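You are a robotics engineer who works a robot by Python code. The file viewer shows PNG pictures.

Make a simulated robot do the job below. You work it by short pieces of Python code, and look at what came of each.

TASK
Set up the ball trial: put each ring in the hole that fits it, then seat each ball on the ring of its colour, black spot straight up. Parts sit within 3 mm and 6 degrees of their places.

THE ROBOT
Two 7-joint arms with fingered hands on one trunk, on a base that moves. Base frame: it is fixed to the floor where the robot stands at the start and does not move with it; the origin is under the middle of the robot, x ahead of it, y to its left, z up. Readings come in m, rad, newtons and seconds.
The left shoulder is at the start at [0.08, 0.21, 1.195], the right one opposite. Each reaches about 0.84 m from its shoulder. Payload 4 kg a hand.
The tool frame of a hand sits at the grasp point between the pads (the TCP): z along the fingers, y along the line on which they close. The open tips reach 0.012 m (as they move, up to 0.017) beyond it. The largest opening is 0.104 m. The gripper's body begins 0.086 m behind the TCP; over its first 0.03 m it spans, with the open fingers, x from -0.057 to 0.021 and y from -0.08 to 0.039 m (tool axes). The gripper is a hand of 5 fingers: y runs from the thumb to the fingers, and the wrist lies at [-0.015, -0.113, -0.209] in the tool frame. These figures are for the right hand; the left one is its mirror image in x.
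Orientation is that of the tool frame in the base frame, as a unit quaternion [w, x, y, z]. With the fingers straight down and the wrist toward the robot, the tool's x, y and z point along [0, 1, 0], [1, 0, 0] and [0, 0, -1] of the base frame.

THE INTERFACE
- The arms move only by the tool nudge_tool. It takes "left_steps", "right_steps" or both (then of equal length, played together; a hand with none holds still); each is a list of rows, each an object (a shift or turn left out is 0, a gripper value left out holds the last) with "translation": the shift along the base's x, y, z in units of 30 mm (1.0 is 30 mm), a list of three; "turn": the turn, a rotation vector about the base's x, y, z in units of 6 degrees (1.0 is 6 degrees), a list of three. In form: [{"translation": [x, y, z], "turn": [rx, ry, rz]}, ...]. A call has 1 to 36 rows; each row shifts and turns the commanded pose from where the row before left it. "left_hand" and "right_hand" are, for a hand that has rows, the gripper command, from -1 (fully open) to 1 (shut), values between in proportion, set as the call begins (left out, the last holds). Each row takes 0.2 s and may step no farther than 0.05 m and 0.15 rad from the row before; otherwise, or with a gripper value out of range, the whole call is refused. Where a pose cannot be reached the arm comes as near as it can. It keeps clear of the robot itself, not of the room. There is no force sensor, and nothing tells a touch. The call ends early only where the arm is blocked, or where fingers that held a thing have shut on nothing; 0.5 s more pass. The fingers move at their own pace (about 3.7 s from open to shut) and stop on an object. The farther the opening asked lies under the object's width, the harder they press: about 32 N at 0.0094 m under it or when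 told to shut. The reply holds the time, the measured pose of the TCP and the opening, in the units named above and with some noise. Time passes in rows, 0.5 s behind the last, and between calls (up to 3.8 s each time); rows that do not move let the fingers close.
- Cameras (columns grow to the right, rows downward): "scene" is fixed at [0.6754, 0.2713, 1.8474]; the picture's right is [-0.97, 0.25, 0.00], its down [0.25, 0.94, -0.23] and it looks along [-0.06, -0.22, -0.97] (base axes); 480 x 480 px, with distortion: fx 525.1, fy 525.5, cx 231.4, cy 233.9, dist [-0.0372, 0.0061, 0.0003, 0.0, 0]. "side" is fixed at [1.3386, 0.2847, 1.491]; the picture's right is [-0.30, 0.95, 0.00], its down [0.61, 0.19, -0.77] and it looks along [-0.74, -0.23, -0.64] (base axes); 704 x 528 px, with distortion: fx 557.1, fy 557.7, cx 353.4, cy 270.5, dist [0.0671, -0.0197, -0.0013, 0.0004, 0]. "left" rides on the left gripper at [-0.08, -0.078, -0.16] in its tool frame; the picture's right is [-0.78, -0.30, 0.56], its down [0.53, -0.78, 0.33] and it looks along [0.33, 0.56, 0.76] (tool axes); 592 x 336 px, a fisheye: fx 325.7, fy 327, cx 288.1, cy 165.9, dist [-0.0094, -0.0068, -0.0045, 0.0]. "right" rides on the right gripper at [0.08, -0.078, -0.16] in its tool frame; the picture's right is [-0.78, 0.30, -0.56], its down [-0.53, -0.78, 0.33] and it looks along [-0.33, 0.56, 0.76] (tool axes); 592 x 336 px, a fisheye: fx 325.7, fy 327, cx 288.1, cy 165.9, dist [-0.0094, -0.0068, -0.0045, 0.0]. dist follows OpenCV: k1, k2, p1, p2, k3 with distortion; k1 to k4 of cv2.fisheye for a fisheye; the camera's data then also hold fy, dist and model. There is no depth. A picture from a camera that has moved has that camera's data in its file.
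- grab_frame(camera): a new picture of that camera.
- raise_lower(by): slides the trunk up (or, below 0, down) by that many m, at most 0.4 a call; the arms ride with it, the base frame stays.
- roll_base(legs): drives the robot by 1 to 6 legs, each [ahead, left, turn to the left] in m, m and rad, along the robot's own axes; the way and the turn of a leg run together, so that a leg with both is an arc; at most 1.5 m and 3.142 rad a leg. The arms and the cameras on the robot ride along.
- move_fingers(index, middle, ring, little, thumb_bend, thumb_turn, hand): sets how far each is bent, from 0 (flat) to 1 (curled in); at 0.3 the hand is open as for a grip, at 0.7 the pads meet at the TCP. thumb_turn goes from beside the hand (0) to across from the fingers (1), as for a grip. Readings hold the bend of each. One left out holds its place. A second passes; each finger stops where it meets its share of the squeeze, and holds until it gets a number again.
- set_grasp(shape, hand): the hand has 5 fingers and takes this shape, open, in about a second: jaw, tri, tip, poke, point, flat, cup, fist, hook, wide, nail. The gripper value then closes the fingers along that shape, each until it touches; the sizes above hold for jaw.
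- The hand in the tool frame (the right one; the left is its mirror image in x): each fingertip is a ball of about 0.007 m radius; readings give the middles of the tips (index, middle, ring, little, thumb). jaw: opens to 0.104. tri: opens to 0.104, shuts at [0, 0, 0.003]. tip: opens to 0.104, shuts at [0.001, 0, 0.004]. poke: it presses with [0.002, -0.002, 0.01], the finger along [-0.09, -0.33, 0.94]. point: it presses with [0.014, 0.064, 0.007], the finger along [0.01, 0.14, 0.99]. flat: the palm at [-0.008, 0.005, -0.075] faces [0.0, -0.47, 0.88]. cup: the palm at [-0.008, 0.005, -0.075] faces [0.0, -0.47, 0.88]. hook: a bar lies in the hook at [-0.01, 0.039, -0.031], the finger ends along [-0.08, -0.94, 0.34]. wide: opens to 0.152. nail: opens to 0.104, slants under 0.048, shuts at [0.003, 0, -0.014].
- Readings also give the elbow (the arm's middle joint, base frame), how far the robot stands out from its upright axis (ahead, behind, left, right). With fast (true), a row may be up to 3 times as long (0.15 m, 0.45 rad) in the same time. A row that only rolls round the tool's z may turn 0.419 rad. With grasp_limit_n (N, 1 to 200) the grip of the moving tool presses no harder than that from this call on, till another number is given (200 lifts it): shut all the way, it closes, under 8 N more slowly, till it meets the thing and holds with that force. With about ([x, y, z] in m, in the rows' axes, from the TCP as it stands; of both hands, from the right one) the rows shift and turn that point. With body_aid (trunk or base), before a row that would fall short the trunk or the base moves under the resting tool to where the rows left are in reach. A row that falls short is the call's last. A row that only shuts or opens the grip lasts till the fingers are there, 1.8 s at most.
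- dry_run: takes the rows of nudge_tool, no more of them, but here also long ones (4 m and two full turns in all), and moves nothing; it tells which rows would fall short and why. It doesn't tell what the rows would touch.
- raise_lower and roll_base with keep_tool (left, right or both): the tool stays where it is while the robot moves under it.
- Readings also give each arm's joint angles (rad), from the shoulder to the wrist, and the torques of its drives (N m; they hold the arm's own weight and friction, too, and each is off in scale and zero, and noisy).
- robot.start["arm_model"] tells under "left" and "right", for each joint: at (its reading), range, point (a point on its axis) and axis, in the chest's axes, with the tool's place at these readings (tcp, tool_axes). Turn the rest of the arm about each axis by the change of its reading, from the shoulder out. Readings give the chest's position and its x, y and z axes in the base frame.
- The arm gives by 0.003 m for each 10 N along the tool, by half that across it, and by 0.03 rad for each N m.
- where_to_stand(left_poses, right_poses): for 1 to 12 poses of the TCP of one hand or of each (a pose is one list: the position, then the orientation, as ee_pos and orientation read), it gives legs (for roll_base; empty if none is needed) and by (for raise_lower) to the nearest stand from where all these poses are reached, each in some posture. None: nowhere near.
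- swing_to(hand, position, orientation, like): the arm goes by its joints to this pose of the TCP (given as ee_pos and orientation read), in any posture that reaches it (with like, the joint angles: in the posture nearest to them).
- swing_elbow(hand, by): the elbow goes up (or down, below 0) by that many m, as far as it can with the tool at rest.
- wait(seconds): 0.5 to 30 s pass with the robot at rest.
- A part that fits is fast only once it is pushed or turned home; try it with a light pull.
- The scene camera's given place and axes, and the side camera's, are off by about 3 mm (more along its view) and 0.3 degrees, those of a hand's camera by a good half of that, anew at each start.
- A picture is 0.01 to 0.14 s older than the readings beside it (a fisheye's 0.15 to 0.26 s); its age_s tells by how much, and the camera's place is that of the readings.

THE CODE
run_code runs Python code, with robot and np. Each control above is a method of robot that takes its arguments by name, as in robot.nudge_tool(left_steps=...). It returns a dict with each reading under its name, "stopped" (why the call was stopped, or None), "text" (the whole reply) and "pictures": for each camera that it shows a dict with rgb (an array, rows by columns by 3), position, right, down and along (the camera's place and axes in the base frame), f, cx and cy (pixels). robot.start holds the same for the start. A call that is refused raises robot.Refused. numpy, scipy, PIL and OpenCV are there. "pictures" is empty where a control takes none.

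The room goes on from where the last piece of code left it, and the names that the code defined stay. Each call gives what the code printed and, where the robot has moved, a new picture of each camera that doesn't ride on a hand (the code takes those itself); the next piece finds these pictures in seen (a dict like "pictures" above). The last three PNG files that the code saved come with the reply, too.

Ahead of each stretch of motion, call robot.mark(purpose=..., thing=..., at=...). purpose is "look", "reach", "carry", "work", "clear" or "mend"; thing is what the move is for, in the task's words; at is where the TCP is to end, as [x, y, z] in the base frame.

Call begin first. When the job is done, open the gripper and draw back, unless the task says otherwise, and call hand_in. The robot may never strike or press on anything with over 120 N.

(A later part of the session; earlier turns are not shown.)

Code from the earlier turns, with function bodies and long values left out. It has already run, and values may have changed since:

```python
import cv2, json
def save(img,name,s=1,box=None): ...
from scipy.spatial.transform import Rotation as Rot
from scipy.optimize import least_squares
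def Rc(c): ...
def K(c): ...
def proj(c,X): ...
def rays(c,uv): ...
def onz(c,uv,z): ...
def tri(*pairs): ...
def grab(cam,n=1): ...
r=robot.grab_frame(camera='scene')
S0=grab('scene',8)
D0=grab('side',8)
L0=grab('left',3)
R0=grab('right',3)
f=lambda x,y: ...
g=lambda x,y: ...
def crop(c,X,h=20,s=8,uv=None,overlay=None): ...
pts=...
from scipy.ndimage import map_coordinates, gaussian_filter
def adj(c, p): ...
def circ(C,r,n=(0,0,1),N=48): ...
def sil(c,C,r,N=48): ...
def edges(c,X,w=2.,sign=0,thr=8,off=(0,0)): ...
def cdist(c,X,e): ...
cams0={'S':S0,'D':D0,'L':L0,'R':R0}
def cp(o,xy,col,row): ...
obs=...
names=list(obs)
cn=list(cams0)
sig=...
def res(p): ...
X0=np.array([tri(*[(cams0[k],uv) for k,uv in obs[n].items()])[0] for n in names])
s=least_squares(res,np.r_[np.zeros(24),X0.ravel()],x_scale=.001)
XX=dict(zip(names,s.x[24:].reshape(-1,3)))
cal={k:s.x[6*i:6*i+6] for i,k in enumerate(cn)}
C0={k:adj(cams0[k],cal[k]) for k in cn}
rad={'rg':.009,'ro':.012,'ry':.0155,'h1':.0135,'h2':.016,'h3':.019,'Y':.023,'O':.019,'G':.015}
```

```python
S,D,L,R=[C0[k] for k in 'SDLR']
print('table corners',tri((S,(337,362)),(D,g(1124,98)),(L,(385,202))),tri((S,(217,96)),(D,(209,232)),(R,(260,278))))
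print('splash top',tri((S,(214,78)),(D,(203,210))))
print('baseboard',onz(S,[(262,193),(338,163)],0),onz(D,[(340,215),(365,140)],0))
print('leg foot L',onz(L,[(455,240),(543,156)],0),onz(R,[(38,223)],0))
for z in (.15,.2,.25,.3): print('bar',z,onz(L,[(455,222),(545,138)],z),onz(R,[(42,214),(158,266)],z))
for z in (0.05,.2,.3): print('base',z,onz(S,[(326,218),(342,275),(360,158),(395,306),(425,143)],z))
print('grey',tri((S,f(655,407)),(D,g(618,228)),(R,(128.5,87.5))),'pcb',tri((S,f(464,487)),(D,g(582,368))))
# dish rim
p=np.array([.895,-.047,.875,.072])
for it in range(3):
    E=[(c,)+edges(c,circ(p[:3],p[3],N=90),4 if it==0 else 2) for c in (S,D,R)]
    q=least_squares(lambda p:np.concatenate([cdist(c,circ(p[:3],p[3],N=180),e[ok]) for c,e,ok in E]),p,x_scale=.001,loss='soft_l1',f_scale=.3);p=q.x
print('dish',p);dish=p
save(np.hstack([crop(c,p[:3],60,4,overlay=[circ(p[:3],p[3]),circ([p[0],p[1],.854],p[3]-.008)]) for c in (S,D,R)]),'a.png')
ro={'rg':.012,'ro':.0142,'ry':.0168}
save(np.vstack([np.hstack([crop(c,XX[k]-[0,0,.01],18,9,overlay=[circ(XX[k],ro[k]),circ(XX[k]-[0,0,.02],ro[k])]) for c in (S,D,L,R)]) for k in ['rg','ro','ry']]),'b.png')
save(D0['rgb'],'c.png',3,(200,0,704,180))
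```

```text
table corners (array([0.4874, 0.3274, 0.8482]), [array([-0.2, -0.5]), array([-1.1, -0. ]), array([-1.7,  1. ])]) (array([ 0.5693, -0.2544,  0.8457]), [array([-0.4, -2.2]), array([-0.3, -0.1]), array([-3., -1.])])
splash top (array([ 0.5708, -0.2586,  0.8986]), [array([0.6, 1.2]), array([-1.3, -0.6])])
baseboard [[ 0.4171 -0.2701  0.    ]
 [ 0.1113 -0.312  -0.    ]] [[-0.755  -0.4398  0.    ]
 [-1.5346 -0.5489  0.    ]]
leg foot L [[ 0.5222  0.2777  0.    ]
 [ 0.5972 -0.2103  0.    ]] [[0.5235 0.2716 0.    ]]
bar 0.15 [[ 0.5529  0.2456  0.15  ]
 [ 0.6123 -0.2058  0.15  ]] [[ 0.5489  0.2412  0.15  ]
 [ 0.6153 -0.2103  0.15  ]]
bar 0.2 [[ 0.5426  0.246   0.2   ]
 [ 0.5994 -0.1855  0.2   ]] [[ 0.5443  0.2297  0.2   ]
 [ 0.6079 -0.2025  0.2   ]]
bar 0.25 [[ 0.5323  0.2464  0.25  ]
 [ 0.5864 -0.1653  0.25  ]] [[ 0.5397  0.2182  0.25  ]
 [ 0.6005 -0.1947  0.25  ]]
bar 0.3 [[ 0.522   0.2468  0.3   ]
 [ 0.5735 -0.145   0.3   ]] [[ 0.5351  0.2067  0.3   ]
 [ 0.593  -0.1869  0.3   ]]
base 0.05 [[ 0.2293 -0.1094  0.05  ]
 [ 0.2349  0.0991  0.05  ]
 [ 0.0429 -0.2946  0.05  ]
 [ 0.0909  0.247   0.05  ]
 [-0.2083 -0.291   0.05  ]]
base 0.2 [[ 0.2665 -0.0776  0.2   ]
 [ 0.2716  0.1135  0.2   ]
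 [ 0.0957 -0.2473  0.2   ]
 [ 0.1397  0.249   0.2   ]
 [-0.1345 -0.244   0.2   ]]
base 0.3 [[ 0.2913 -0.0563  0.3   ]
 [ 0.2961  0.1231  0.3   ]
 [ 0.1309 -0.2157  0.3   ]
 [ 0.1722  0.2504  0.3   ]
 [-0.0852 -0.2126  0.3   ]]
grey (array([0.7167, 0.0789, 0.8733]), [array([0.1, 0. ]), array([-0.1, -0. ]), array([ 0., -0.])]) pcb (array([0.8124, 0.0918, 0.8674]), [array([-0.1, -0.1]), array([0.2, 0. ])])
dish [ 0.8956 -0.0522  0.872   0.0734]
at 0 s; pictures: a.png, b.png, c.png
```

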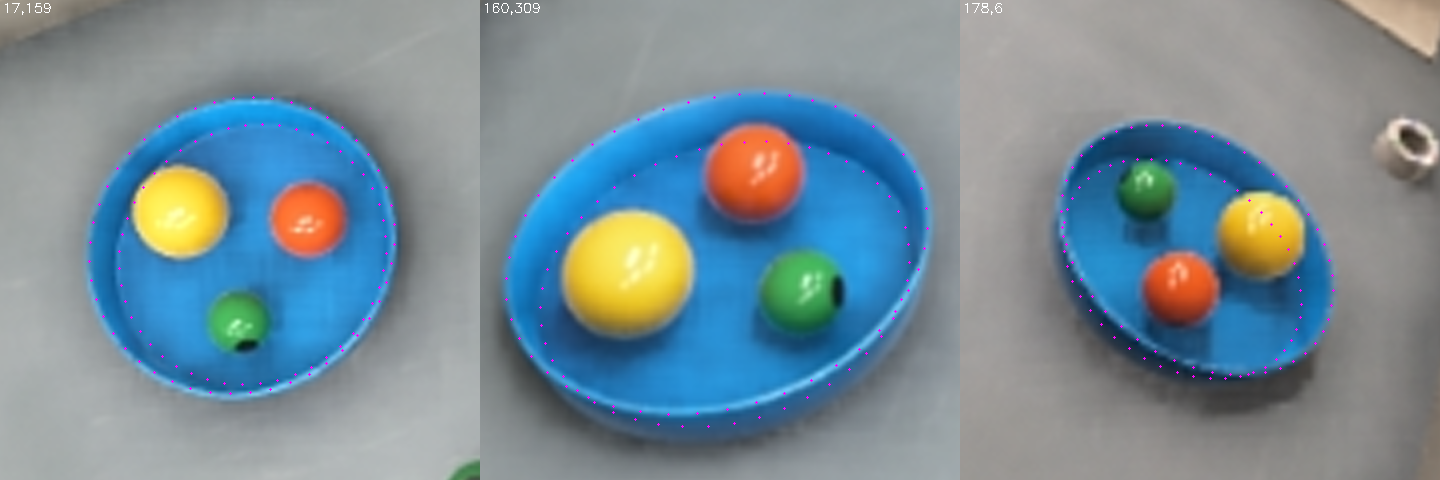

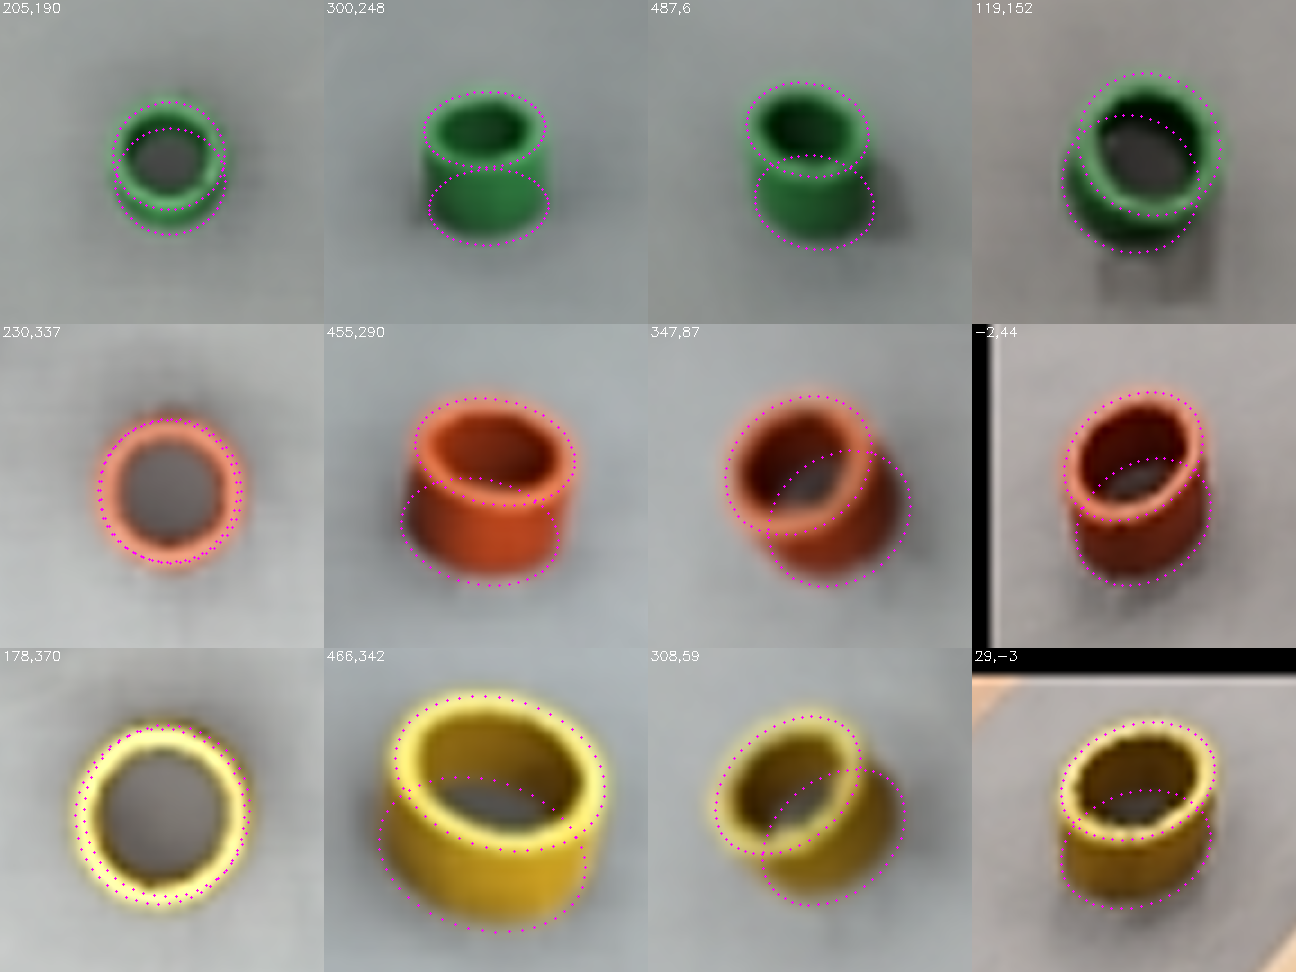

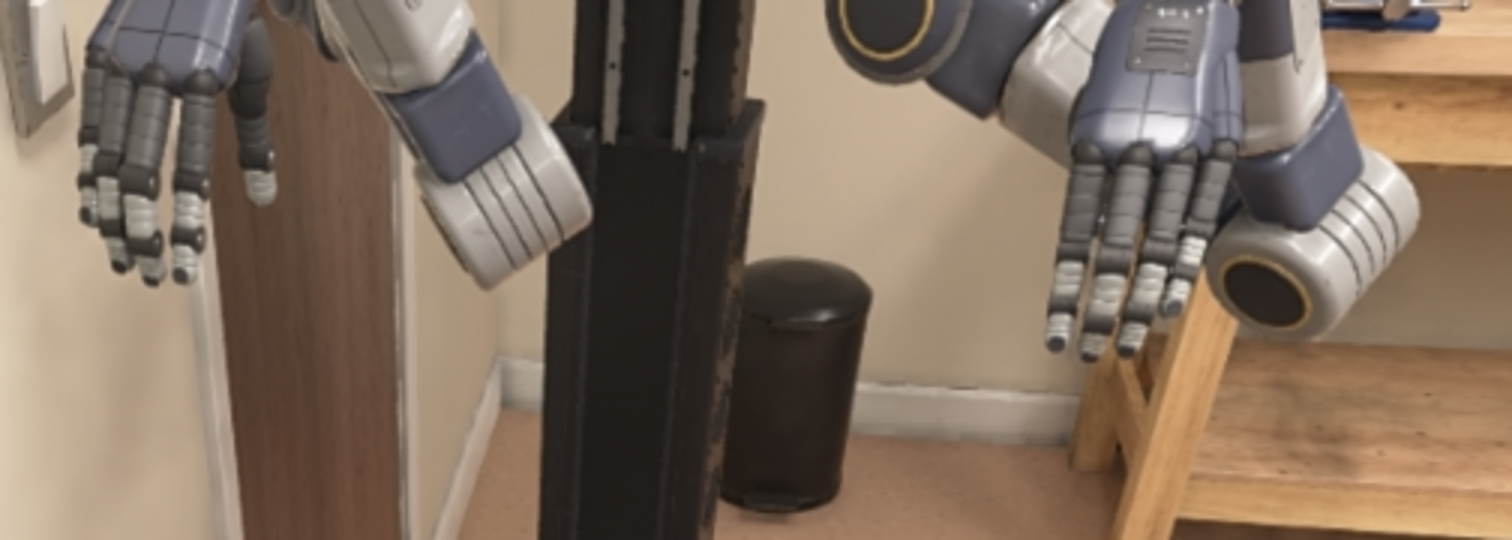

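```python
print('desk feet',onz(L,[(115,70),(115,108),(155,33),(15,235)],0))
AM=robot.start['arm_model']['right']
def fk(q,AM=AM):
    R=np.eye(3);t=np.zeros(3);pts=[]
    for i in range(7):
        p=np.array(AM['point'][i]);a=np.array(AM['axis'][i]);a=a/np.linalg.norm(a)
        pts.append(R@p+t);Ri=Rot.from_rotvec(a*(q[i]-AM['at'][i])).as_matrix();t=R@(p-Ri@p)+t;R=R@Ri
    return R@np.array(AM['tcp'])+t,R@np.array(AM['tool_axes']).T,np.array(pts)
RD=np.array([[0,1,0],[1,0,0],[0,0,-1.]])
def ori(yaw,lean=0,pitch=0):
    # lean>0: camera (index) side down ; pitch>0: thumb side / wrist up
    return Rot.from_euler('z',yaw,degrees=True).as_matrix()@Rot.from_euler('y',pitch,degrees=True).as_matrix()@Rot.from_euler('x',-lean,degrees=True).as_matrix()@RD
WR=np.array([-.015,-.113,-.209]);CAM=np.array([.08,-.078,-.16])
print(ori(0,45)@CAM,ori(0,0,15)@WR)
def hit(c,uv,C,r):
    v=rays(c,uv);o=c['position']-C;b=v@o;d=b*b-(o@o-r*r);t=-b-np.sqrt(np.maximum(d,0));n=o+v*t[:,None];return n/np.linalg.norm(n,axis=1,keepdims=True),d>0
for c,uv in ((S,(30+390/8-.44,170+603/8-.44)),(D,(160+715/8-.44,320+496/8-.44))): print('green spot',hit(c,[uv],XX['G']+[-.0003,-.0003,0],.0142)[0])
lim=np.array(AM['range'])
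def ik(p,Rm,base,sw,q0=None):
    Rb=Rot.from_euler('z',base[2],degrees=True).as_matrix();o=np.array([base[0],base[1],base[3]])
    pc=Rb.T@(p-o);Rcq=Rb.T@Rm;sh=np.array(AM['point'][1]);w=pc+Rcq@WR;d=np.linalg.norm(w-sh);u=(w-sh)/d
    dn=np.array([0,0,-1.])+u*u[2];dn/=np.linalg.norm(dn);out=np.cross(dn,u)
    e=(sh+w)/2+np.sqrt(max(.09-d*d/4,0))*(np.cos(np.radians(sw))*dn+np.sin(np.radians(sw))*out)
    def r(q):
        a,b,P=fk(q);return np.r_[a-pc,.2*Rot.from_matrix(b@Rcq.T).as_rotvec(),.2*(P[3]-e)]
    s=least_squares(r,np.array([.7,.9,-.6,1.3,.8,-1.2,.2]) if q0 is None else q0)
    return s.x,d,Rb@e+o,s.cost
poses=[('ry',XX['ry'],ori(30)),('h3',XX['h3'],ori(30)),('ro',XX['ro'],ori(30)),('h2',XX['h2'],ori(30)),('rg',XX['rg'],ori(20)),('h1',XX['h1'],ori(20)),
('G',XX['G'],ori(5,42)),('Gp',XX['h1']+[0,0,.022],ori(0,-30)),('O',XX['O'],ori(75,45)),('Y',XX['Y'],ori(75,45)),
('Op',XX['h2']+[0,0,.025],ori(15,-45)),('O2',XX['h2']+[0,0,.025],ori(15,55)),('Yp',XX['h3']+[0,0,.028],ori(10,-45)),('Y2',XX['h3']+[0,0,.028],ori(10,55))]
for base in [(.21,.30,30,1.28)]:
  for n,p,Rm in poses:
    for sw in (15,60):
        q,d,e,cst=ik(p,Rm,base,sw);print(n,sw,np.round(q,2),round(d,3),np.round(e,2),'margin',round(min((q-lim[:,0]).min(),(lim[:,1]-q).min()),2),round(cst,6))
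print(robot.dry_run(right_steps=[{'translation':[3,3,-5]}])['text'])
def quat(Rm): q=Rot.from_matrix(Rm).as_quat();return [float(q[3]),*map(float,q[:3])]
print(robot.where_to_stand(right_poses=[[*map(float,p),*quat(Rm)] for n,p,Rm in poses[2:]])['text'])
```

```text
desk feet [[ 4.4489  2.8432  0.    ]
 [ 3.449   2.6865 -0.    ]
 [ 4.1499  1.8776  0.    ]
 [ 4.3698  8.6269  0.    ]]
[-0.078   0.1697  0.0566] [-0.0551 -0.015   0.2311]
green spot [[-0.183   0.9373  0.2966]]
green spot [[-0.0528  0.9497  0.3086]]
ry 15 [ 1.37  0.22 -1.3   1.75  0.24 -1.17 -0.03] 0.353 [0.41 0.1  0.99] margin 0.49 0.0
ry 60 [ 1.38  0.82 -1.83  1.75  0.43 -0.96  0.62] 0.353 [ 0.51 -0.02  1.08] margin 0.48 0.0
h3 15 [ 0.81  0.59 -0.45  1.22  0.5  -1.16 -0.42] 0.469 [0.53 0.1  1.02] margin 0.84 0.0
h3 60 [ 1.2   0.95 -1.39  1.22  0.94 -0.87 -0.03] 0.469 [ 0.56 -0.01  1.1 ] margin 0.67 0.0
ro 15 [-0.41 -0.38  0.48  2.08  0.18 -1.09 -0.01] 0.27 [0.3  0.06 1.01] margin 0.49 0.0
ro 60 [ 1.8   0.85 -2.28  2.08  0.17 -0.97  0.77] 0.27 [ 0.44 -0.07  1.09] margin 0.07 0.0
h2 15 [ 1.17  0.35 -0.74  1.6   0.48 -1.26 -0.39] 0.389 [0.45 0.09 0.99] margin 0.7 0.0
h2 60 [ 1.54  0.87 -1.62  1.6   0.8  -0.92  0.11] 0.389 [ 0.49 -0.05  1.09] margin 0.33 0.0
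rg 15 [ 3.21  0.21 -1.83  1.87  0.79 -1.52 -1.09] 0.325 [0.31 0.14 0.99] margin -1.34 0.0
rg 60 [-0.33 -0.82  1.19  1.87  1.16 -0.99 -0.73] 0.325 [ 0.22 -0.    1.08] margin 0.33 0.0
h1 15 [ 2.32  0.22 -1.89  1.95  0.34 -1.24 -0.19] 0.305 [0.35 0.09 0.99] margin -0.46 0.0
h1 60 [ 1.89  0.84 -1.95  1.95  0.49 -0.97  0.47] 0.305 [ 0.41 -0.07  1.08] margin -0.02 0.0
G 15 [ 1.    0.46 -0.53  1.21 -0.45 -0.91 -0.1 ] 0.472 [0.48 0.09 1.  ] margin 0.87 0.0
G 60 [ 1.38  0.84 -1.5   1.21 -0.09 -1.03  0.42] 0.472 [ 0.51 -0.02  1.08] margin 0.49 0.0
Gp 15 [-0.49 -0.22  1.19  1.91  0.73 -1.2   0.03] 0.314 [0.33 0.1  0.99] margin 0.66 0.0
Gp 60 [ 2.17  0.82 -1.98  1.91  0.89 -0.73  0.56] 0.314 [ 0.35 -0.07  1.08] margin -0.3 0.0
O 15 [ 1.52  0.54 -0.46  1.08  1.15 -1.23 -2.36] 0.495 [0.45 0.04 1.01] margin 0.35 0.0
O 60 [ 1.88  0.86 -1.42  1.08  1.82 -0.83 -2.32] 0.495 [ 0.41 -0.07  1.08] margin -0.02 0.0
Y 15 [ 1.35  0.74 -0.35  0.76  1.19 -1.16 -2.43] 0.542 [0.51 0.01 1.05] margin 0.52 0.0
Y 60 [ 1.61  0.94 -1.27  0.76  1.92 -0.87 -2.43] 0.542 [ 0.48 -0.06  1.1 ] margin 0.25 0.0
Op 15 [ 1.27  0.42 -0.58  1.31  1.14 -1.33 -0.25] 0.452 [0.46 0.07 1.  ] margin 0.59 0.0
Op 60 [ 1.66  0.84 -1.54  1.31  1.75 -0.87 -0.18] 0.452 [ 0.46 -0.05  1.08] margin 0.2 0.0
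O2 15 [ 0.68  0.27 -0.9   1.52 -0.84 -1.4   0.17] 0.408 [0.45 0.13 0.99] margin 0.61 0.0
O2 60 [ 0.95  0.79 -1.72  1.52 -0.27 -1.69  0.62] 0.408 [0.57 0.05 1.07] margin 0.32 0.0
Yp 15 [ 1.    0.63 -0.41  1.01  1.13 -1.17 -0.22] 0.507 [0.52 0.08 1.03] margin 0.84 0.0
Yp 60 [ 1.33  0.92 -1.35  1.01  1.8  -0.8  -0.17] 0.507 [ 0.53 -0.03  1.09] margin 0.53 0.0
Y2 15 [ 0.3   0.56 -0.45  1.1  -0.84 -1.33  0.23] 0.491 [0.52 0.18 1.02] margin 0.68 0.0
Y2 60 [ 0.66  0.88 -1.41  1.1  -0.21 -1.53  0.58] 0.491 [0.61 0.11 1.09] margin 0.48 0.0
every row is in reach
right fingertips at the last pose, as now bent (base frame): [[0.666, -0.014, 1.006], [0.667, -0.031, 1.005], [0.667, -0.048, 1.009], [0.665, -0.063, 1.028], [0.549, -0.02, 1.007]]
legs: [[0.225, 0.225, 0.0], [0.0, 0.0, 0.524]]
by: 0.0
at 0 s; pictures: scene, side
```

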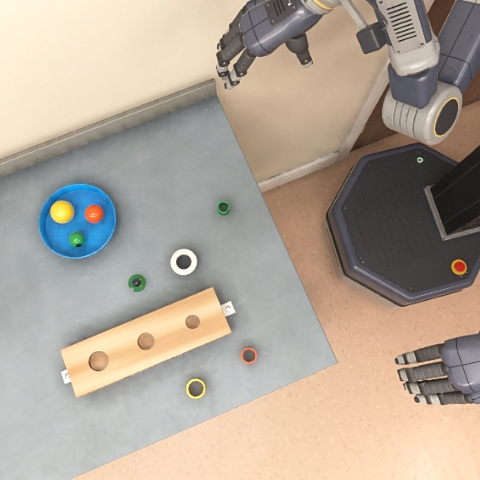

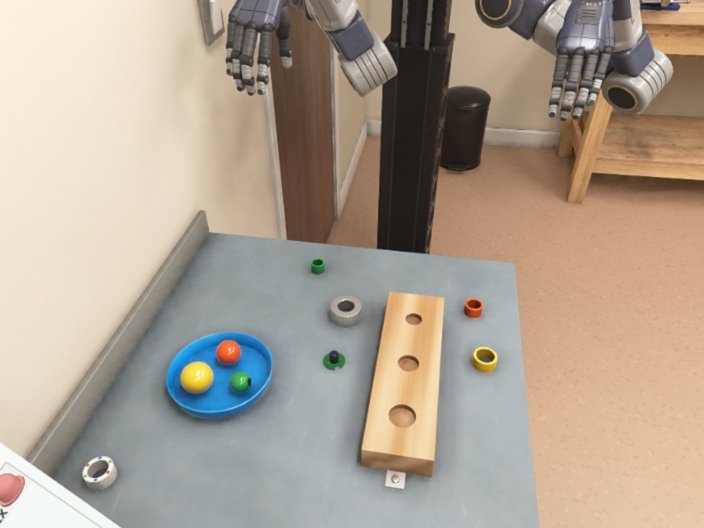

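```python
for base in [(.215,.25,8,1.25),(.215,.25,15,1.25),(.215,.22,10,1.28),(.215,.28,15,1.22)]:
  print(base)
  for n,p,Rm in poses:
    o=[]
    for sw in (-30,20,50):
        q,d,e,cst=ik(p,Rm,base,sw);m=np.minimum(q-lim[:,0],lim[:,1]-q);o.append(f'{m.min():.2f}/j{m.argmin()+1} e{np.round(e,2)}')
    print('  ',n,round(d,3),o)
```

```text
(0.215, 0.25, 8, 1.25)
   ry 0.424 ['0.82/j6 e[0.37 0.2  1.  ]', '0.80/j6 e[0.45 0.04 0.98]', '0.91/j6 e[ 0.52 -0.03  1.04]']
   h3 0.526 ['0.85/j4 e[0.52 0.16 1.05]', '0.85/j4 e[0.54 0.04 1.04]', '0.85/j4 e[ 0.56 -0.01  1.08]']
   ro 0.328 ['0.41/j1 e[0.27 0.17 0.98]', '0.71/j4 e[ 0.38 -0.01  0.96]', '0.71/j4 e[ 0.47 -0.08  1.03]']
   h2 0.441 ['0.71/j6 e[0.44 0.18 1.01]', '0.79/j6 e[0.47 0.01 0.99]', '0.96/j6 e[ 0.51 -0.07  1.05]']
   rg 0.284 ['-0.29/j1 e[0.36 0.18 0.98]', '-0.59/j1 e[ 0.24 -0.01  0.97]', '-0.23/j1 e[ 0.23 -0.13  1.03]']
   h1 0.352 ['0.69/j6 e[0.35 0.19 0.98]', '0.69/j6 e[ 0.4  -0.01  0.97]', '0.81/j4 e[ 0.46 -0.1   1.03]']
   G 0.511 ['0.94/j4 e[0.49 0.15 1.02]', '0.93/j6 e[0.5  0.02 1.01]', '0.85/j6 e[ 0.52 -0.05  1.05]']
   Gp 0.338 ['0.65/j6 e[0.35 0.18 0.98]', '0.75/j4 e[ 0.36 -0.03  0.96]', '0.67/j1 e[ 0.4  -0.13  1.03]']
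   O 0.475 ['0.61/j7 e[0.48 0.08 1.  ]', '0.91/j1 e[ 0.41 -0.06  0.99]', '0.63/j1 e[ 0.4  -0.14  1.04]']
   Y 0.527 ['0.59/j7 e[0.52 0.04 1.03]', '0.84/j4 e[ 0.47 -0.07  1.02]', '0.84/j4 e[ 0.46 -0.13  1.06]']
   Op 0.472 ['0.55/j6 e[0.47 0.13 1.  ]', '0.90/j6 e[ 0.46 -0.02  0.99]', '1.02/j1 e[ 0.47 -0.1   1.04]']
   O2 0.489 ['0.89/j1 e[0.39 0.22 1.01]', '0.51/j6 e[0.48 0.1  1.  ]', '0.37/j6 e[0.54 0.06 1.05]']
   Yp 0.538 ['0.76/j4 e[0.53 0.11 1.04]', '0.76/j4 e[0.52 0.   1.03]', '0.76/j4 e[ 0.54 -0.05  1.07]']
   Y2 0.577 ['0.41/j4 e[0.5  0.22 1.08]', '0.41/j4 e[0.54 0.17 1.08]', '0.41/j4 e[0.56 0.14 1.1 ]']
(0.215, 0.25, 15, 1.25)
   ry 0.399 ['0.79/j6 e[0.37 0.21 0.99]', '0.77/j6 e[0.46 0.04 0.97]', '0.88/j6 e[ 0.53 -0.03  1.03]']
   h3 0.501 ['0.82/j6 e[0.52 0.18 1.04]', '0.89/j6 e[0.54 0.04 1.03]', '1.01/j4 e[ 0.57 -0.02  1.07]']
   ro 0.305 ['0.50/j1 e[0.27 0.17 0.98]', '0.62/j4 e[ 0.38 -0.01  0.96]', '0.62/j4 e[ 0.48 -0.08  1.03]']
   h2 0.417 ['0.67/j6 e[0.45 0.19 1.  ]', '0.76/j6 e[0.47 0.01 0.98]', '0.94/j6 e[ 0.51 -0.07  1.04]']
   rg 0.275 ['-0.43/j1 e[0.39 0.2  0.98]', '0.50/j4 e[0.25 0.02 0.97]', '-0.52/j1 e[ 0.22 -0.1   1.03]']
   h1 0.329 ['0.67/j6 e[0.35 0.2  0.98]', '0.68/j6 e[ 0.4  -0.01  0.96]', '0.71/j4 e[ 0.46 -0.1   1.03]']
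   G 0.489 ['1.08/j4 e[0.49 0.17 1.01]', '0.91/j6 e[0.5  0.02 1.  ]', '0.82/j6 e[ 0.53 -0.05  1.04]']
   Gp 0.317 ['0.62/j6 e[0.36 0.19 0.98]', '0.37/j1 e[ 0.35 -0.02  0.96]', '0.40/j1 e[ 0.4  -0.13  1.03]']
   O 0.462 ['0.58/j6 e[0.5  0.09 0.99]', '0.68/j1 e[ 0.42 -0.05  0.98]', '0.40/j1 e[ 0.4  -0.13  1.03]']
   Y 0.514 ['0.57/j7 e[0.54 0.05 1.02]', '0.86/j7 e[ 0.47 -0.06  1.01]', '0.65/j1 e[ 0.46 -0.13  1.05]']
   Op 0.452 ['0.48/j6 e[0.48 0.15 1.  ]', '0.86/j6 e[ 0.46 -0.01  0.98]', '0.78/j1 e[ 0.47 -0.1   1.04]']
   O2 0.465 ['0.91/j1 e[0.39 0.23 1.  ]', '0.47/j6 e[0.48 0.1  0.99]', '0.31/j6 e[0.56 0.05 1.04]']
   Yp 0.516 ['0.72/j6 e[0.54 0.13 1.03]', '0.91/j4 e[0.52 0.   1.02]', '0.91/j4 e[ 0.54 -0.06  1.06]']
   Y2 0.551 ['0.66/j4 e[0.49 0.24 1.05]', '0.63/j6 e[0.54 0.15 1.04]', '0.54/j6 e[0.58 0.12 1.08]']
(0.215, 0.22, 10, 1.28)
   ry 0.443 ['0.86/j1 e[0.37 0.17 1.02]', '0.89/j6 e[0.46 0.03 1.01]', '0.98/j6 e[ 0.53 -0.03  1.06]']
   h3 0.534 ['0.79/j4 e[0.51 0.14 1.08]', '0.79/j4 e[0.54 0.03 1.07]', '0.79/j4 e[ 0.57 -0.02  1.11]']
   ro 0.353 ['0.46/j1 e[0.27 0.13 1.01]', '-1.99/j3 e[ 0.39 -0.03  0.99]', '0.81/j4 e[ 0.49 -0.09  1.05]']
   h2 0.452 ['0.82/j6 e[0.43 0.16 1.03]', '0.88/j6 e[ 0.47 -0.01  1.02]', '1.03/j6 e[ 0.52 -0.08  1.07]']
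   rg 0.29 ['-0.00/j1 e[0.33 0.17 1.02]', '0.56/j4 e[ 0.23 -0.03  1.  ]', '-0.29/j1 e[ 0.23 -0.15  1.06]']
   h1 0.368 ['0.69/j1 e[0.34 0.16 1.01]', '0.78/j6 e[ 0.4  -0.03  1.  ]', '0.87/j6 e[ 0.47 -0.11  1.06]']
   G 0.522 ['0.87/j4 e[0.48 0.13 1.04]', '0.87/j4 e[0.5  0.   1.03]', '0.87/j6 e[ 0.53 -0.06  1.07]']
   Gp 0.351 ['-0.07/j1 e[0.33 0.15 1.01]', '0.70/j1 e[ 0.36 -0.05  0.99]', '0.68/j1 e[ 0.42 -0.15  1.05]']
   O 0.475 ['0.58/j7 e[0.47 0.06 1.02]', '0.87/j1 e[ 0.41 -0.08  1.01]', '0.60/j1 e[ 0.4  -0.16  1.05]']
   Y 0.525 ['0.56/j7 e[0.52 0.03 1.05]', '0.85/j4 e[ 0.47 -0.08  1.04]', '0.85/j4 e[ 0.46 -0.15  1.07]']
   Op 0.479 ['0.65/j6 e[0.46 0.11 1.03]', '0.99/j6 e[ 0.45 -0.04  1.02]', '1.04/j1 e[ 0.48 -0.11  1.06]']
   O2 0.513 ['0.90/j6 e[0.4  0.19 1.04]', '0.54/j6 e[0.48 0.09 1.03]', '0.41/j6 e[0.54 0.06 1.07]']
   Yp 0.543 ['0.72/j4 e[0.53 0.1  1.07]', '0.72/j4 e[ 0.53 -0.01  1.06]', '0.72/j4 e[ 0.54 -0.07  1.09]']
   Y2 0.597 ['0.05/j4 e[0.53 0.2  1.14]', '0.05/j4 e[0.54 0.18 1.14]', '0.05/j4 e[0.55 0.17 1.15]']
(0.215, 0.28, 15, 1.22)
   ry 0.374 ['0.67/j6 e[0.38 0.24 0.96]', '0.68/j6 e[0.46 0.06 0.94]', '0.81/j6 e[ 0.52 -0.02  1.01]']
   h3 0.489 ['0.71/j6 e[0.53 0.2  1.01]', '0.80/j6 e[0.54 0.06 1.  ]', '0.97/j6 e[ 0.57 -0.01  1.05]']
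   ro 0.276 ['0.40/j1 e[0.28 0.21 0.95]', '0.51/j4 e[0.38 0.01 0.93]', '0.51/j4 e[ 0.46 -0.07  1.  ]']
   h2 0.402 ['0.55/j6 e[0.46 0.22 0.97]', '0.66/j6 e[0.48 0.03 0.96]', '0.87/j6 e[ 0.51 -0.06  1.02]']
   rg 0.273 ['-0.80/j1 e[0.43 0.2  0.95]', '0.50/j4 e[0.27 0.04 0.93]', '-0.48/j1 e[ 0.23 -0.07  1.  ]']
   h1 0.31 ['0.53/j6 e[0.38 0.23 0.95]', '0.58/j6 e[0.4  0.02 0.94]', '0.64/j4 e[ 0.45 -0.09  1.01]']
   G 0.475 ['1.15/j4 e[0.5  0.19 0.98]', '0.88/j6 e[0.5  0.04 0.97]', '0.80/j6 e[ 0.52 -0.04  1.02]']
   Gp 0.303 ['0.46/j6 e[0.39 0.22 0.95]', '0.42/j1 e[0.36 0.01 0.93]', '0.34/j1 e[ 0.39 -0.11  1.  ]']
   O 0.462 ['0.48/j6 e[0.52 0.1  0.97]', '0.66/j1 e[ 0.43 -0.03  0.96]', '0.38/j1 e[ 0.4  -0.11  1.01]']
   Y 0.515 ['0.59/j7 e[0.55 0.06 1.  ]', '0.84/j1 e[ 0.48 -0.04  0.99]', '0.62/j1 e[ 0.46 -0.11  1.03]']
   Op 0.444 ['0.36/j6 e[0.5  0.17 0.97]', '0.76/j6 e[0.46 0.   0.96]', '0.72/j1 e[ 0.47 -0.08  1.01]']
   O2 0.435 ['0.90/j1 e[0.38 0.25 0.97]', '0.45/j6 e[0.48 0.11 0.95]', '0.27/j6 e[0.56 0.06 1.01]']
   Yp 0.508 ['0.61/j6 e[0.55 0.15 1.01]', '0.90/j6 e[0.53 0.02 0.99]', '0.96/j4 e[ 0.53 -0.05  1.04]']
   Y2 0.525 ['0.85/j4 e[0.48 0.27 1.01]', '0.58/j6 e[0.54 0.16 1.  ]', '0.47/j6 e[0.59 0.12 1.05]']
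at 0 s; pictures: none, as the robot has not moved
```

```python
def leg(cur,goal):
    th=goal[2]-cur[2];c,s=np.cos(cur[2]),np.sin(cur[2]);d=np.array([[c,s],[-s,c]])@(np.array(goal[:2])-cur[:2])
    V=np.eye(2) if abs(th)<1e-6 else np.array([[np.sin(th),-(1-np.cos(th))],[1-np.cos(th),np.sin(th)]])/th
    return [*map(float,np.linalg.solve(V,d)),float(th)]
def show(r):
    print('stopped',r['stopped'],'t',r['time'])
    for k in ['right_ee_pos','right_orientation','right_gripper_width','right_bend','right_fingertips','right_joint angles','right_joint torques','right_elbow','robot x, y, heading','chest position']: print(' ',k,np.array(r[k]).round(4).tolist())
robot.mark(purpose='reach',thing='orange ring',at=[.643,.275,.865])
r=robot.roll_base(legs=[leg(np.array(robot.start['robot x, y, heading']),[.11,.28,np.radians(8)])]);show(r)
r=robot.raise_lower(by=.055)
r=robot.set_grasp(shape='tri',hand='right');print(r['text']);last=r
R1=grab('right',3);D1=grab('side',3)
save(R1['rgb'],'a.png',2)
```

```text
stopped None t 2.5
  right_ee_pos [0.6412, 0.2482, 1.1595]
  right_orientation [0.0, 0.656, 0.755, -0.002]
  right_gripper_width 0.1036
  right_bend [0.3, 0.3, 0.3, 0.3, 0.3, 0.97]
  right_fingertips [[0.0058, 0.0575, 0.0027], [-0.0102, 0.0589, 0.0039], [-0.0279, 0.0596, -0.0001], [-0.043, 0.057, -0.0188], [0.0007, -0.0587, 0.0021]]
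  right_joint angles [-0.698, 1.342, 0.539, 1.655, -0.85, -2.014, -0.365]
  right_joint torques [-0.52, 11.26, -2.34, 1.78, 0.36, 0.65, -0.06]
  right_elbow [0.4055, 0.3054, 1.112]
  robot x, y, heading [0.1112, 0.2775, 0.142]
  chest position [0.1157, 0.2843, 1.1959]
time: 4.7
left_ee_pos: [0.4556, 0.6697, 1.1799]
left_orientation: [0.0, 0.656, 0.755, -0.002]
left_gripper_width: 0.1036
left_shape: jaw
left_bend: [0.3, 0.3, 0.3, 0.3, 0.3, 0.97]
left_fingertips: [[-0.0064, 0.0584, 0.0032], [0.0106, 0.0582, 0.0039], [0.0288, 0.0598, 0.0002], [0.0437, 0.057, -0.0192], [-0.0003, -0.0586, 0.0017]]
left_joint angles: [1.204, 1.253, -0.6, 2.032, 1.239, -2.014, 0.412]
left_joint torques: [0.34, 9.19, 2.55, -0.01, -0.42, 0.76, -0.03]
left_elbow: [0.2139, 0.7725, 1.1394]
right_ee_pos: [0.6395, 0.2456, 1.2138]
right_orientation: [0.0, 0.656, 0.755, -0.001]
right_gripper_width: 0.1023
right_shape: tri
right_bend: [0.31, 0.3, 0.92, 0.93, 0.3, 0.97]
right_fingertips: [[0.0083, 0.0582, 0.0026], [-0.0095, 0.0589, 0.0041], [-0.0251, -0.0072, -0.0512], [-0.0376, -0.0082, -0.056], [0.0007, -0.0587, 0.0021]]
right_joint angles: [-0.7, 1.342, 0.541, 1.656, -0.852, -2.016, -0.365]
right_joint torques: [-1.15, 11.55, -2.58, 1.39, 0.38, 0.71, -0.03]
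right_elbow: [0.4079, 0.3024, 1.163]
trunk travel left (down, up): [-0.625, 0.215]
robot x, y, heading: [0.1112, 0.2775, 0.142]
stands out: [0.595, 0.27, 0.55, 0.299]
chest position: [0.1146, 0.2829, 1.2488]
chest axes: [[0.9903, 0.1387, -0.0024], [-0.1387, 0.9903, -0.0014], [0.0022, 0.0017, 1.0]]
at 5 s; pictures: scene, side, a.png
```

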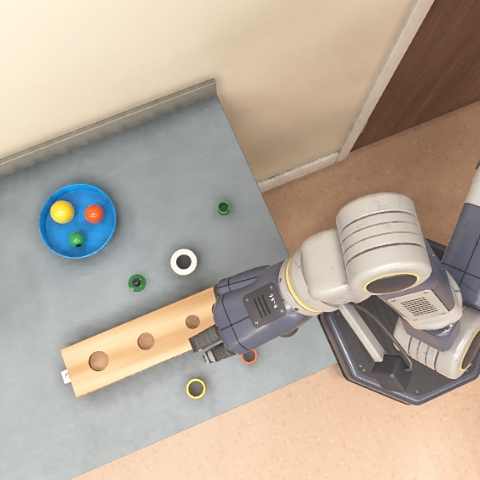

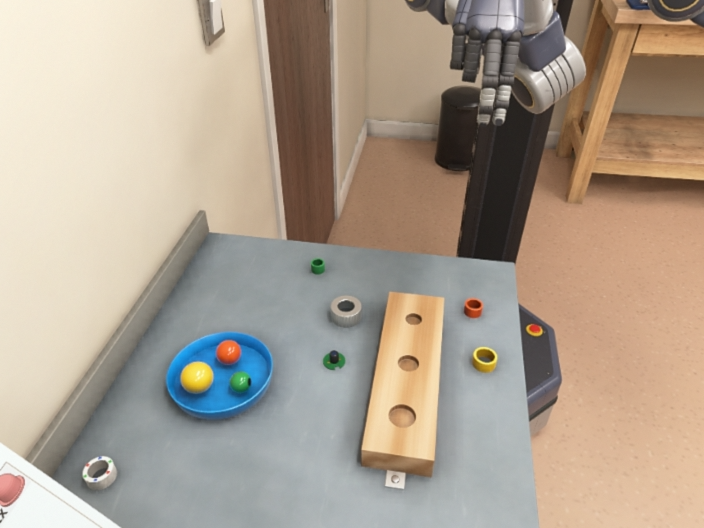

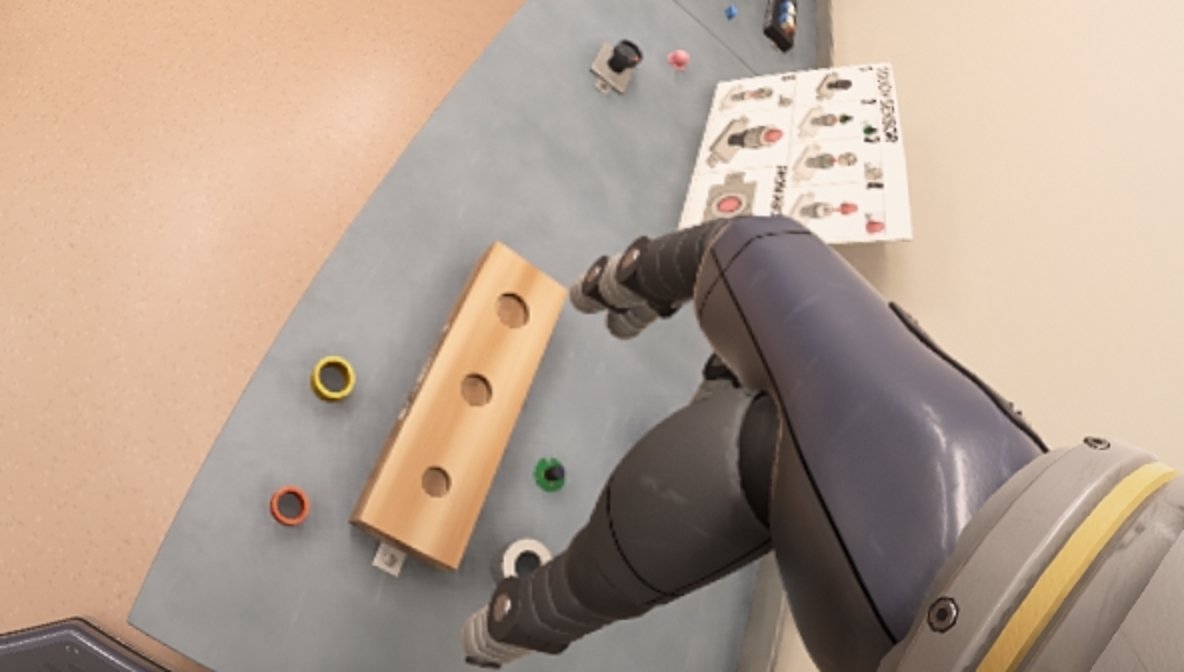

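```python
from scipy.interpolate import CubicSpline
def pose(r):
    q=r['right_orientation'];return np.array(r['right_ee_pos']),Rot.from_quat([q[1],q[2],q[3],q[0]]).as_matrix()
def plan(p0,R0_,way,vmax=.036,wmax=.12,blend=.35,acc=3):
    P=[np.array(p0)]+[np.array(w[0],float) for w in way];Rs=[R0_]+[w[1] for w in way]
    rv=[Rot.from_matrix(Rs[i+1]@Rs[i].T).as_rotvec() for i in range(len(way))]
    Ls=[max(np.linalg.norm(P[i+1]-P[i])/vmax,np.linalg.norm(rv[i])/wmax,1e-6) for i in range(len(way))];cs=np.r_[0,np.cumsum(Ls)];T=cs[-1]
    def at(s):
        s=min(max(s,0),T);i=min(np.searchsorted(cs,s,'right')-1,len(way)-1);u=(s-cs[i])/Ls[i]
        return P[i]+u*(P[i+1]-P[i]),Rot.from_rotvec(rv[i]*u)*Rot.from_matrix(Rs[i])
    def sm(s):
        for i in range(1,len(way)):
            b=blend*min(Ls[i-1],Ls[i])
            if abs(s-cs[i])<b:
                u=(s-cs[i]+b)/(2*b);w=np.array([(1-u)**2,2*u*(1-u),u*u]);A=[at(cs[i]-b),at(cs[i]),at(cs[i]+b)]
                return sum(w[k]*A[k][0] for k in range(3)),Rot.concatenate([a[1] for a in A]).mean(w)
        return at(s)
    n=1
    while True:
        v=np.minimum(1,np.minimum(np.arange(n)+.5,n-np.arange(n)-.5)/acc)
        if v.sum()>=T:break
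        n+=1
    ss=np.cumsum(v)/v.sum()*T;rows=[];pp,Rp=at(0);path=[]
    for s_ in ss:
        p,Rr=sm(s_);rows.append({'translation':((p-pp)/.03).tolist(),'turn':(np.degrees((Rr*Rp.inv()).as_rotvec())/6).tolist()});pp,Rp=p,Rr;path.append((p,Rr.as_matrix()))
    return rows,path
cmd=list(pose(last))
def gv(w): return float(np.clip(1-w/.0512,-1,1))
def go(way,w=None,lim=None,pre=0,post=0,quiet=False,**k):
    global last,cmd
    rows,path=plan(cmd[0],cmd[1],way,**k) if way else ([],[])
    Z={'translation':[0,0,0]};rows=[Z]*pre+rows+[Z]*post;kw={}
    if w is not None: kw['right_hand']=gv(w)
    if lim is not None: kw['grasp_limit_n']=lim
    for i in range(0,len(rows),36):
        last=robot.nudge_tool(right_steps=rows[i:i+36],**kw);kw={}
        if last['stopped']: print(last['text']);break
    if way: cmd=[np.array(way[-1][0],float),way[-1][1]]
    p,Rm=pose(last)
    print('rows',len(rows),'err mm',np.round((p-cmd[0])*1e3,1),'deg',np.round(np.degrees(Rot.from_matrix(Rm@cmd[1].T).as_rotvec()),2))
    if last['stopped']: cmd=[p,Rm]
    if not quiet: show(last)
    return last
def tips(r=None):
    r=r or last;p,Rm=pose(r);return p+np.array(r['right_fingertips'])[[0,1,4]]@Rm.T
rin={'rg':.0091,'ro':.0112,'ry':.0136,'h1':.0128,'h2':.0152,'h3':.0178}
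def fitc(c,X,r,n=(0,0,1),w=2.5,sign=1,sel=None,freer=True):
    X=np.array(X,float);p=np.array([0,0,r])
    for it in range(3):
        Q=circ(X+[p[0],p[1],0],p[2],n);e,ok=edges(c,Q,w if it==0 else 1.3,sign=sign)
        if sel is not None: ok&=sel(Q-Q.mean(0))
        q=least_squares(lambda p:np.r_[cdist(c,circ(X+[p[0],p[1],0],p[2],n,N=96),e[ok]),(p[2]-r)*(1e3 if freer else 1e5)],p,x_scale=.001,loss='cauchy',f_scale=.25);p=q.x
    return X+[p[0],p[1],0],p[2],int(ok.sum()),round(float(np.median(np.abs(q.fun))),2)
c=adj(R1,cal['R'])
for n in ['ro','ry','h1','h2','h3']:
    o=fitc(c,XX[n],rin[n],w=1.5);print(n,np.round((o[0]-XX[n])*1e3,2),o[1:])
way=[(XX['ro']+[0,0,.035],ori(40))]
print(robot.dry_run(right_steps=plan(*cmd,way)[0])['text'])
go(way,w=.046)
R2=grab('right',3);D2=grab('side',3);S2=grab('scene',3)
save(R2['rgb'],'a.png',2)
```

```text
ro [-2.33 -0.79  0.  ] (np.float64(0.011111291977626702), 48, 0.1)
ry [-2.48 -1.33  0.  ] (np.float64(0.01342844378629814), 48, 0.1)
h1 [-3.03 -1.56  0.  ] (np.float64(0.012661370715895102), 48, 0.1)
h2 [-2.98 -1.61  0.  ] (np.float64(0.015011715365396586), 48, 0.11)
h3 [-3.41 -1.69  0.  ] (np.float64(0.01775062213330872), 48, 0.17)
every row is in reach
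right fingertips at the last pose, as now bent (base frame): [[0.683, 0.317, 0.9], [0.695, 0.305, 0.899], [0.654, 0.25, 0.954], [0.661, 0.24, 0.959], [0.599, 0.236, 0.901]]
rows 12 err mm [-0.3 -1.2  1. ] deg [-0.2  -0.16  0.1 ]
stopped None t 8.1
  right_ee_pos [0.6425, 0.2737, 0.9036]
  right_orientation [0.002, 0.422, 0.907, -0.001]
  right_gripper_width 0.0465
  right_bend [0.52, 0.52, 0.95, 0.96, 0.52, 1.0]
  right_fingertips [[0.0089, 0.0295, 0.0045], [-0.009, 0.0299, 0.0047], [-0.0252, -0.0069, -0.0565], [-0.0358, -0.0099, -0.0606], [-0.0001, -0.0321, 0.0035]]
  right_joint angles [-0.988, 0.745, 1.262, 1.621, -0.211, -1.421, -0.923]
  right_joint torques [-1.26, 9.31, -3.2, 4.53, 0.74, 0.38, -0.02]
  right_elbow [0.2864, 0.2722, 1.0241]
  robot x, y, heading [0.1112, 0.2775, 0.142]
  chest position [0.1143, 0.2828, 1.2491]
at 8 s; pictures: scene, side, a.png
```

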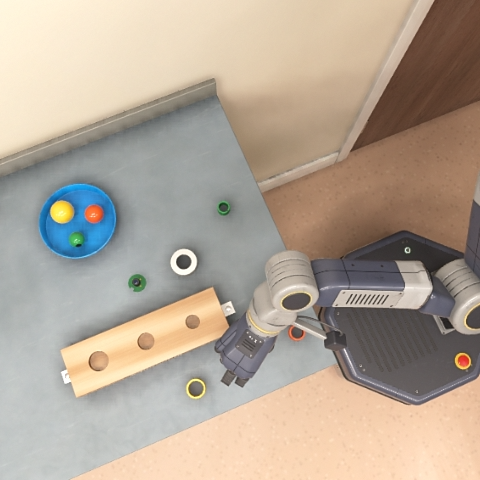

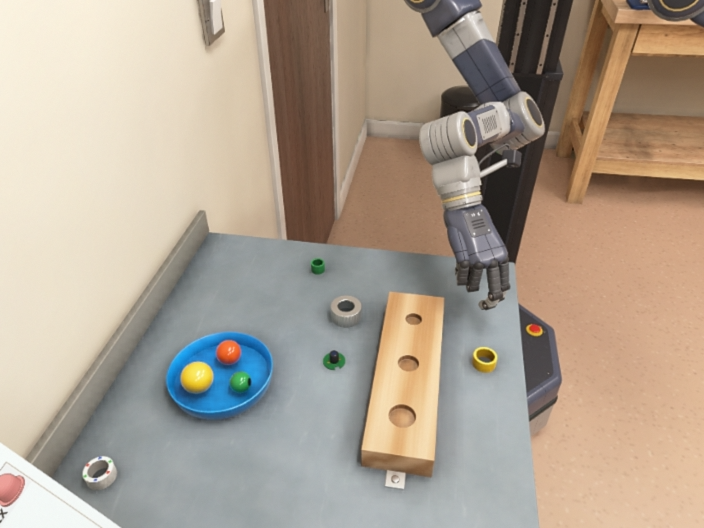

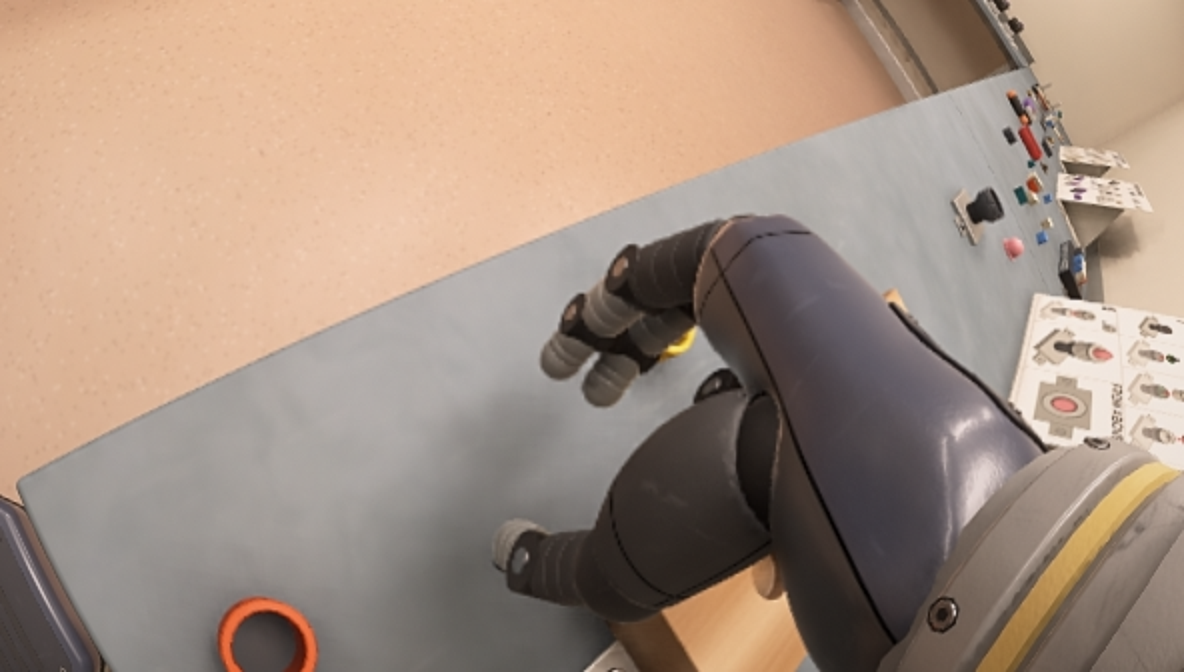

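```python
rows,path=plan(*pose(r),way);print(np.array([p for p,_ in path]))
S2=grab('scene',3);D2=grab('side',3);R2b=grab('right',3)
c=adj(S2,cal['S']);X=onz(c,[(296,332)],.8676)[0];print(X,fitc(c,X,rin['ro'],w=1.5,sign=1))
for n in ['rg','ry','h1','h2','h3']:
    o=fitc(c,XX[n],rin[n],w=1.5);print(n,np.round((o[0]-XX[n])*1e3,2),o[1:])
for cc in (R2,R2b):
    c=adj(cc,cal['R']);X=onz(c,[(133.5,324)],.8676)[0];print(X,fitc(c,X,rin['ro'],w=2.5))
T=tips()
save(np.hstack([crop(c,cmd[0],90,4,overlay=[sil(c,t,.007) for t in T]),crop(adj(D2,cal['D']),cmd[0],45,8,overlay=[sil(D,t,.007) for t in T])]),'a.png')
save(np.abs(S2['rgbf']-S0['rgbf']).clip(0,85).astype(np.uint8)*3,'b.png',2)
```

```text
[[0.6396 0.2461 1.208 ]
 [0.6397 0.2478 1.1907]
 [0.64   0.2505 1.1619]
 [0.6404 0.2537 1.1274]
 [0.6408 0.257  1.0928]
 [0.6411 0.2602 1.0582]
 [0.6415 0.2635 1.0236]
 [0.6419 0.2667 0.9891]
 [0.6422 0.27   0.9545]
 [0.6425 0.2727 0.9257]
 [0.6427 0.2743 0.9084]
 [0.6428 0.2749 0.9026]]
[0.548  0.257  0.8676] (array([0.5466, 0.2572, 0.8676]), np.float64(0.011262497968145843), 42, 0.08)
rg [ 0.41 -0.35  0.  ] (np.float64(0.009215111417264549), 48, 0.09)
ry [-0.19  0.03  0.  ] (np.float64(0.013632300752693696), 48, 0.1)
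h1 [ 0.18 -0.17  0.  ] (np.float64(0.012915341405153795), 48, 0.1)
h2 [ 0.22 -0.2   0.  ] (np.float64(0.015286160750740225), 48, 0.1)
h3 [ 0.1  -0.03  0.  ] (np.float64(0.01781338042468724), 48, 0.09)
[0.5449 0.2546 0.8676] (array([0.5452, 0.2545, 0.8676]), np.float64(0.011535306689686563), 33, 0.2)
[0.5449 0.2546 0.8676] (array([0.5452, 0.2545, 0.8676]), np.float64(0.01151801912791473), 33, 0.17)
at 8 s; pictures: a.png, b.png
```

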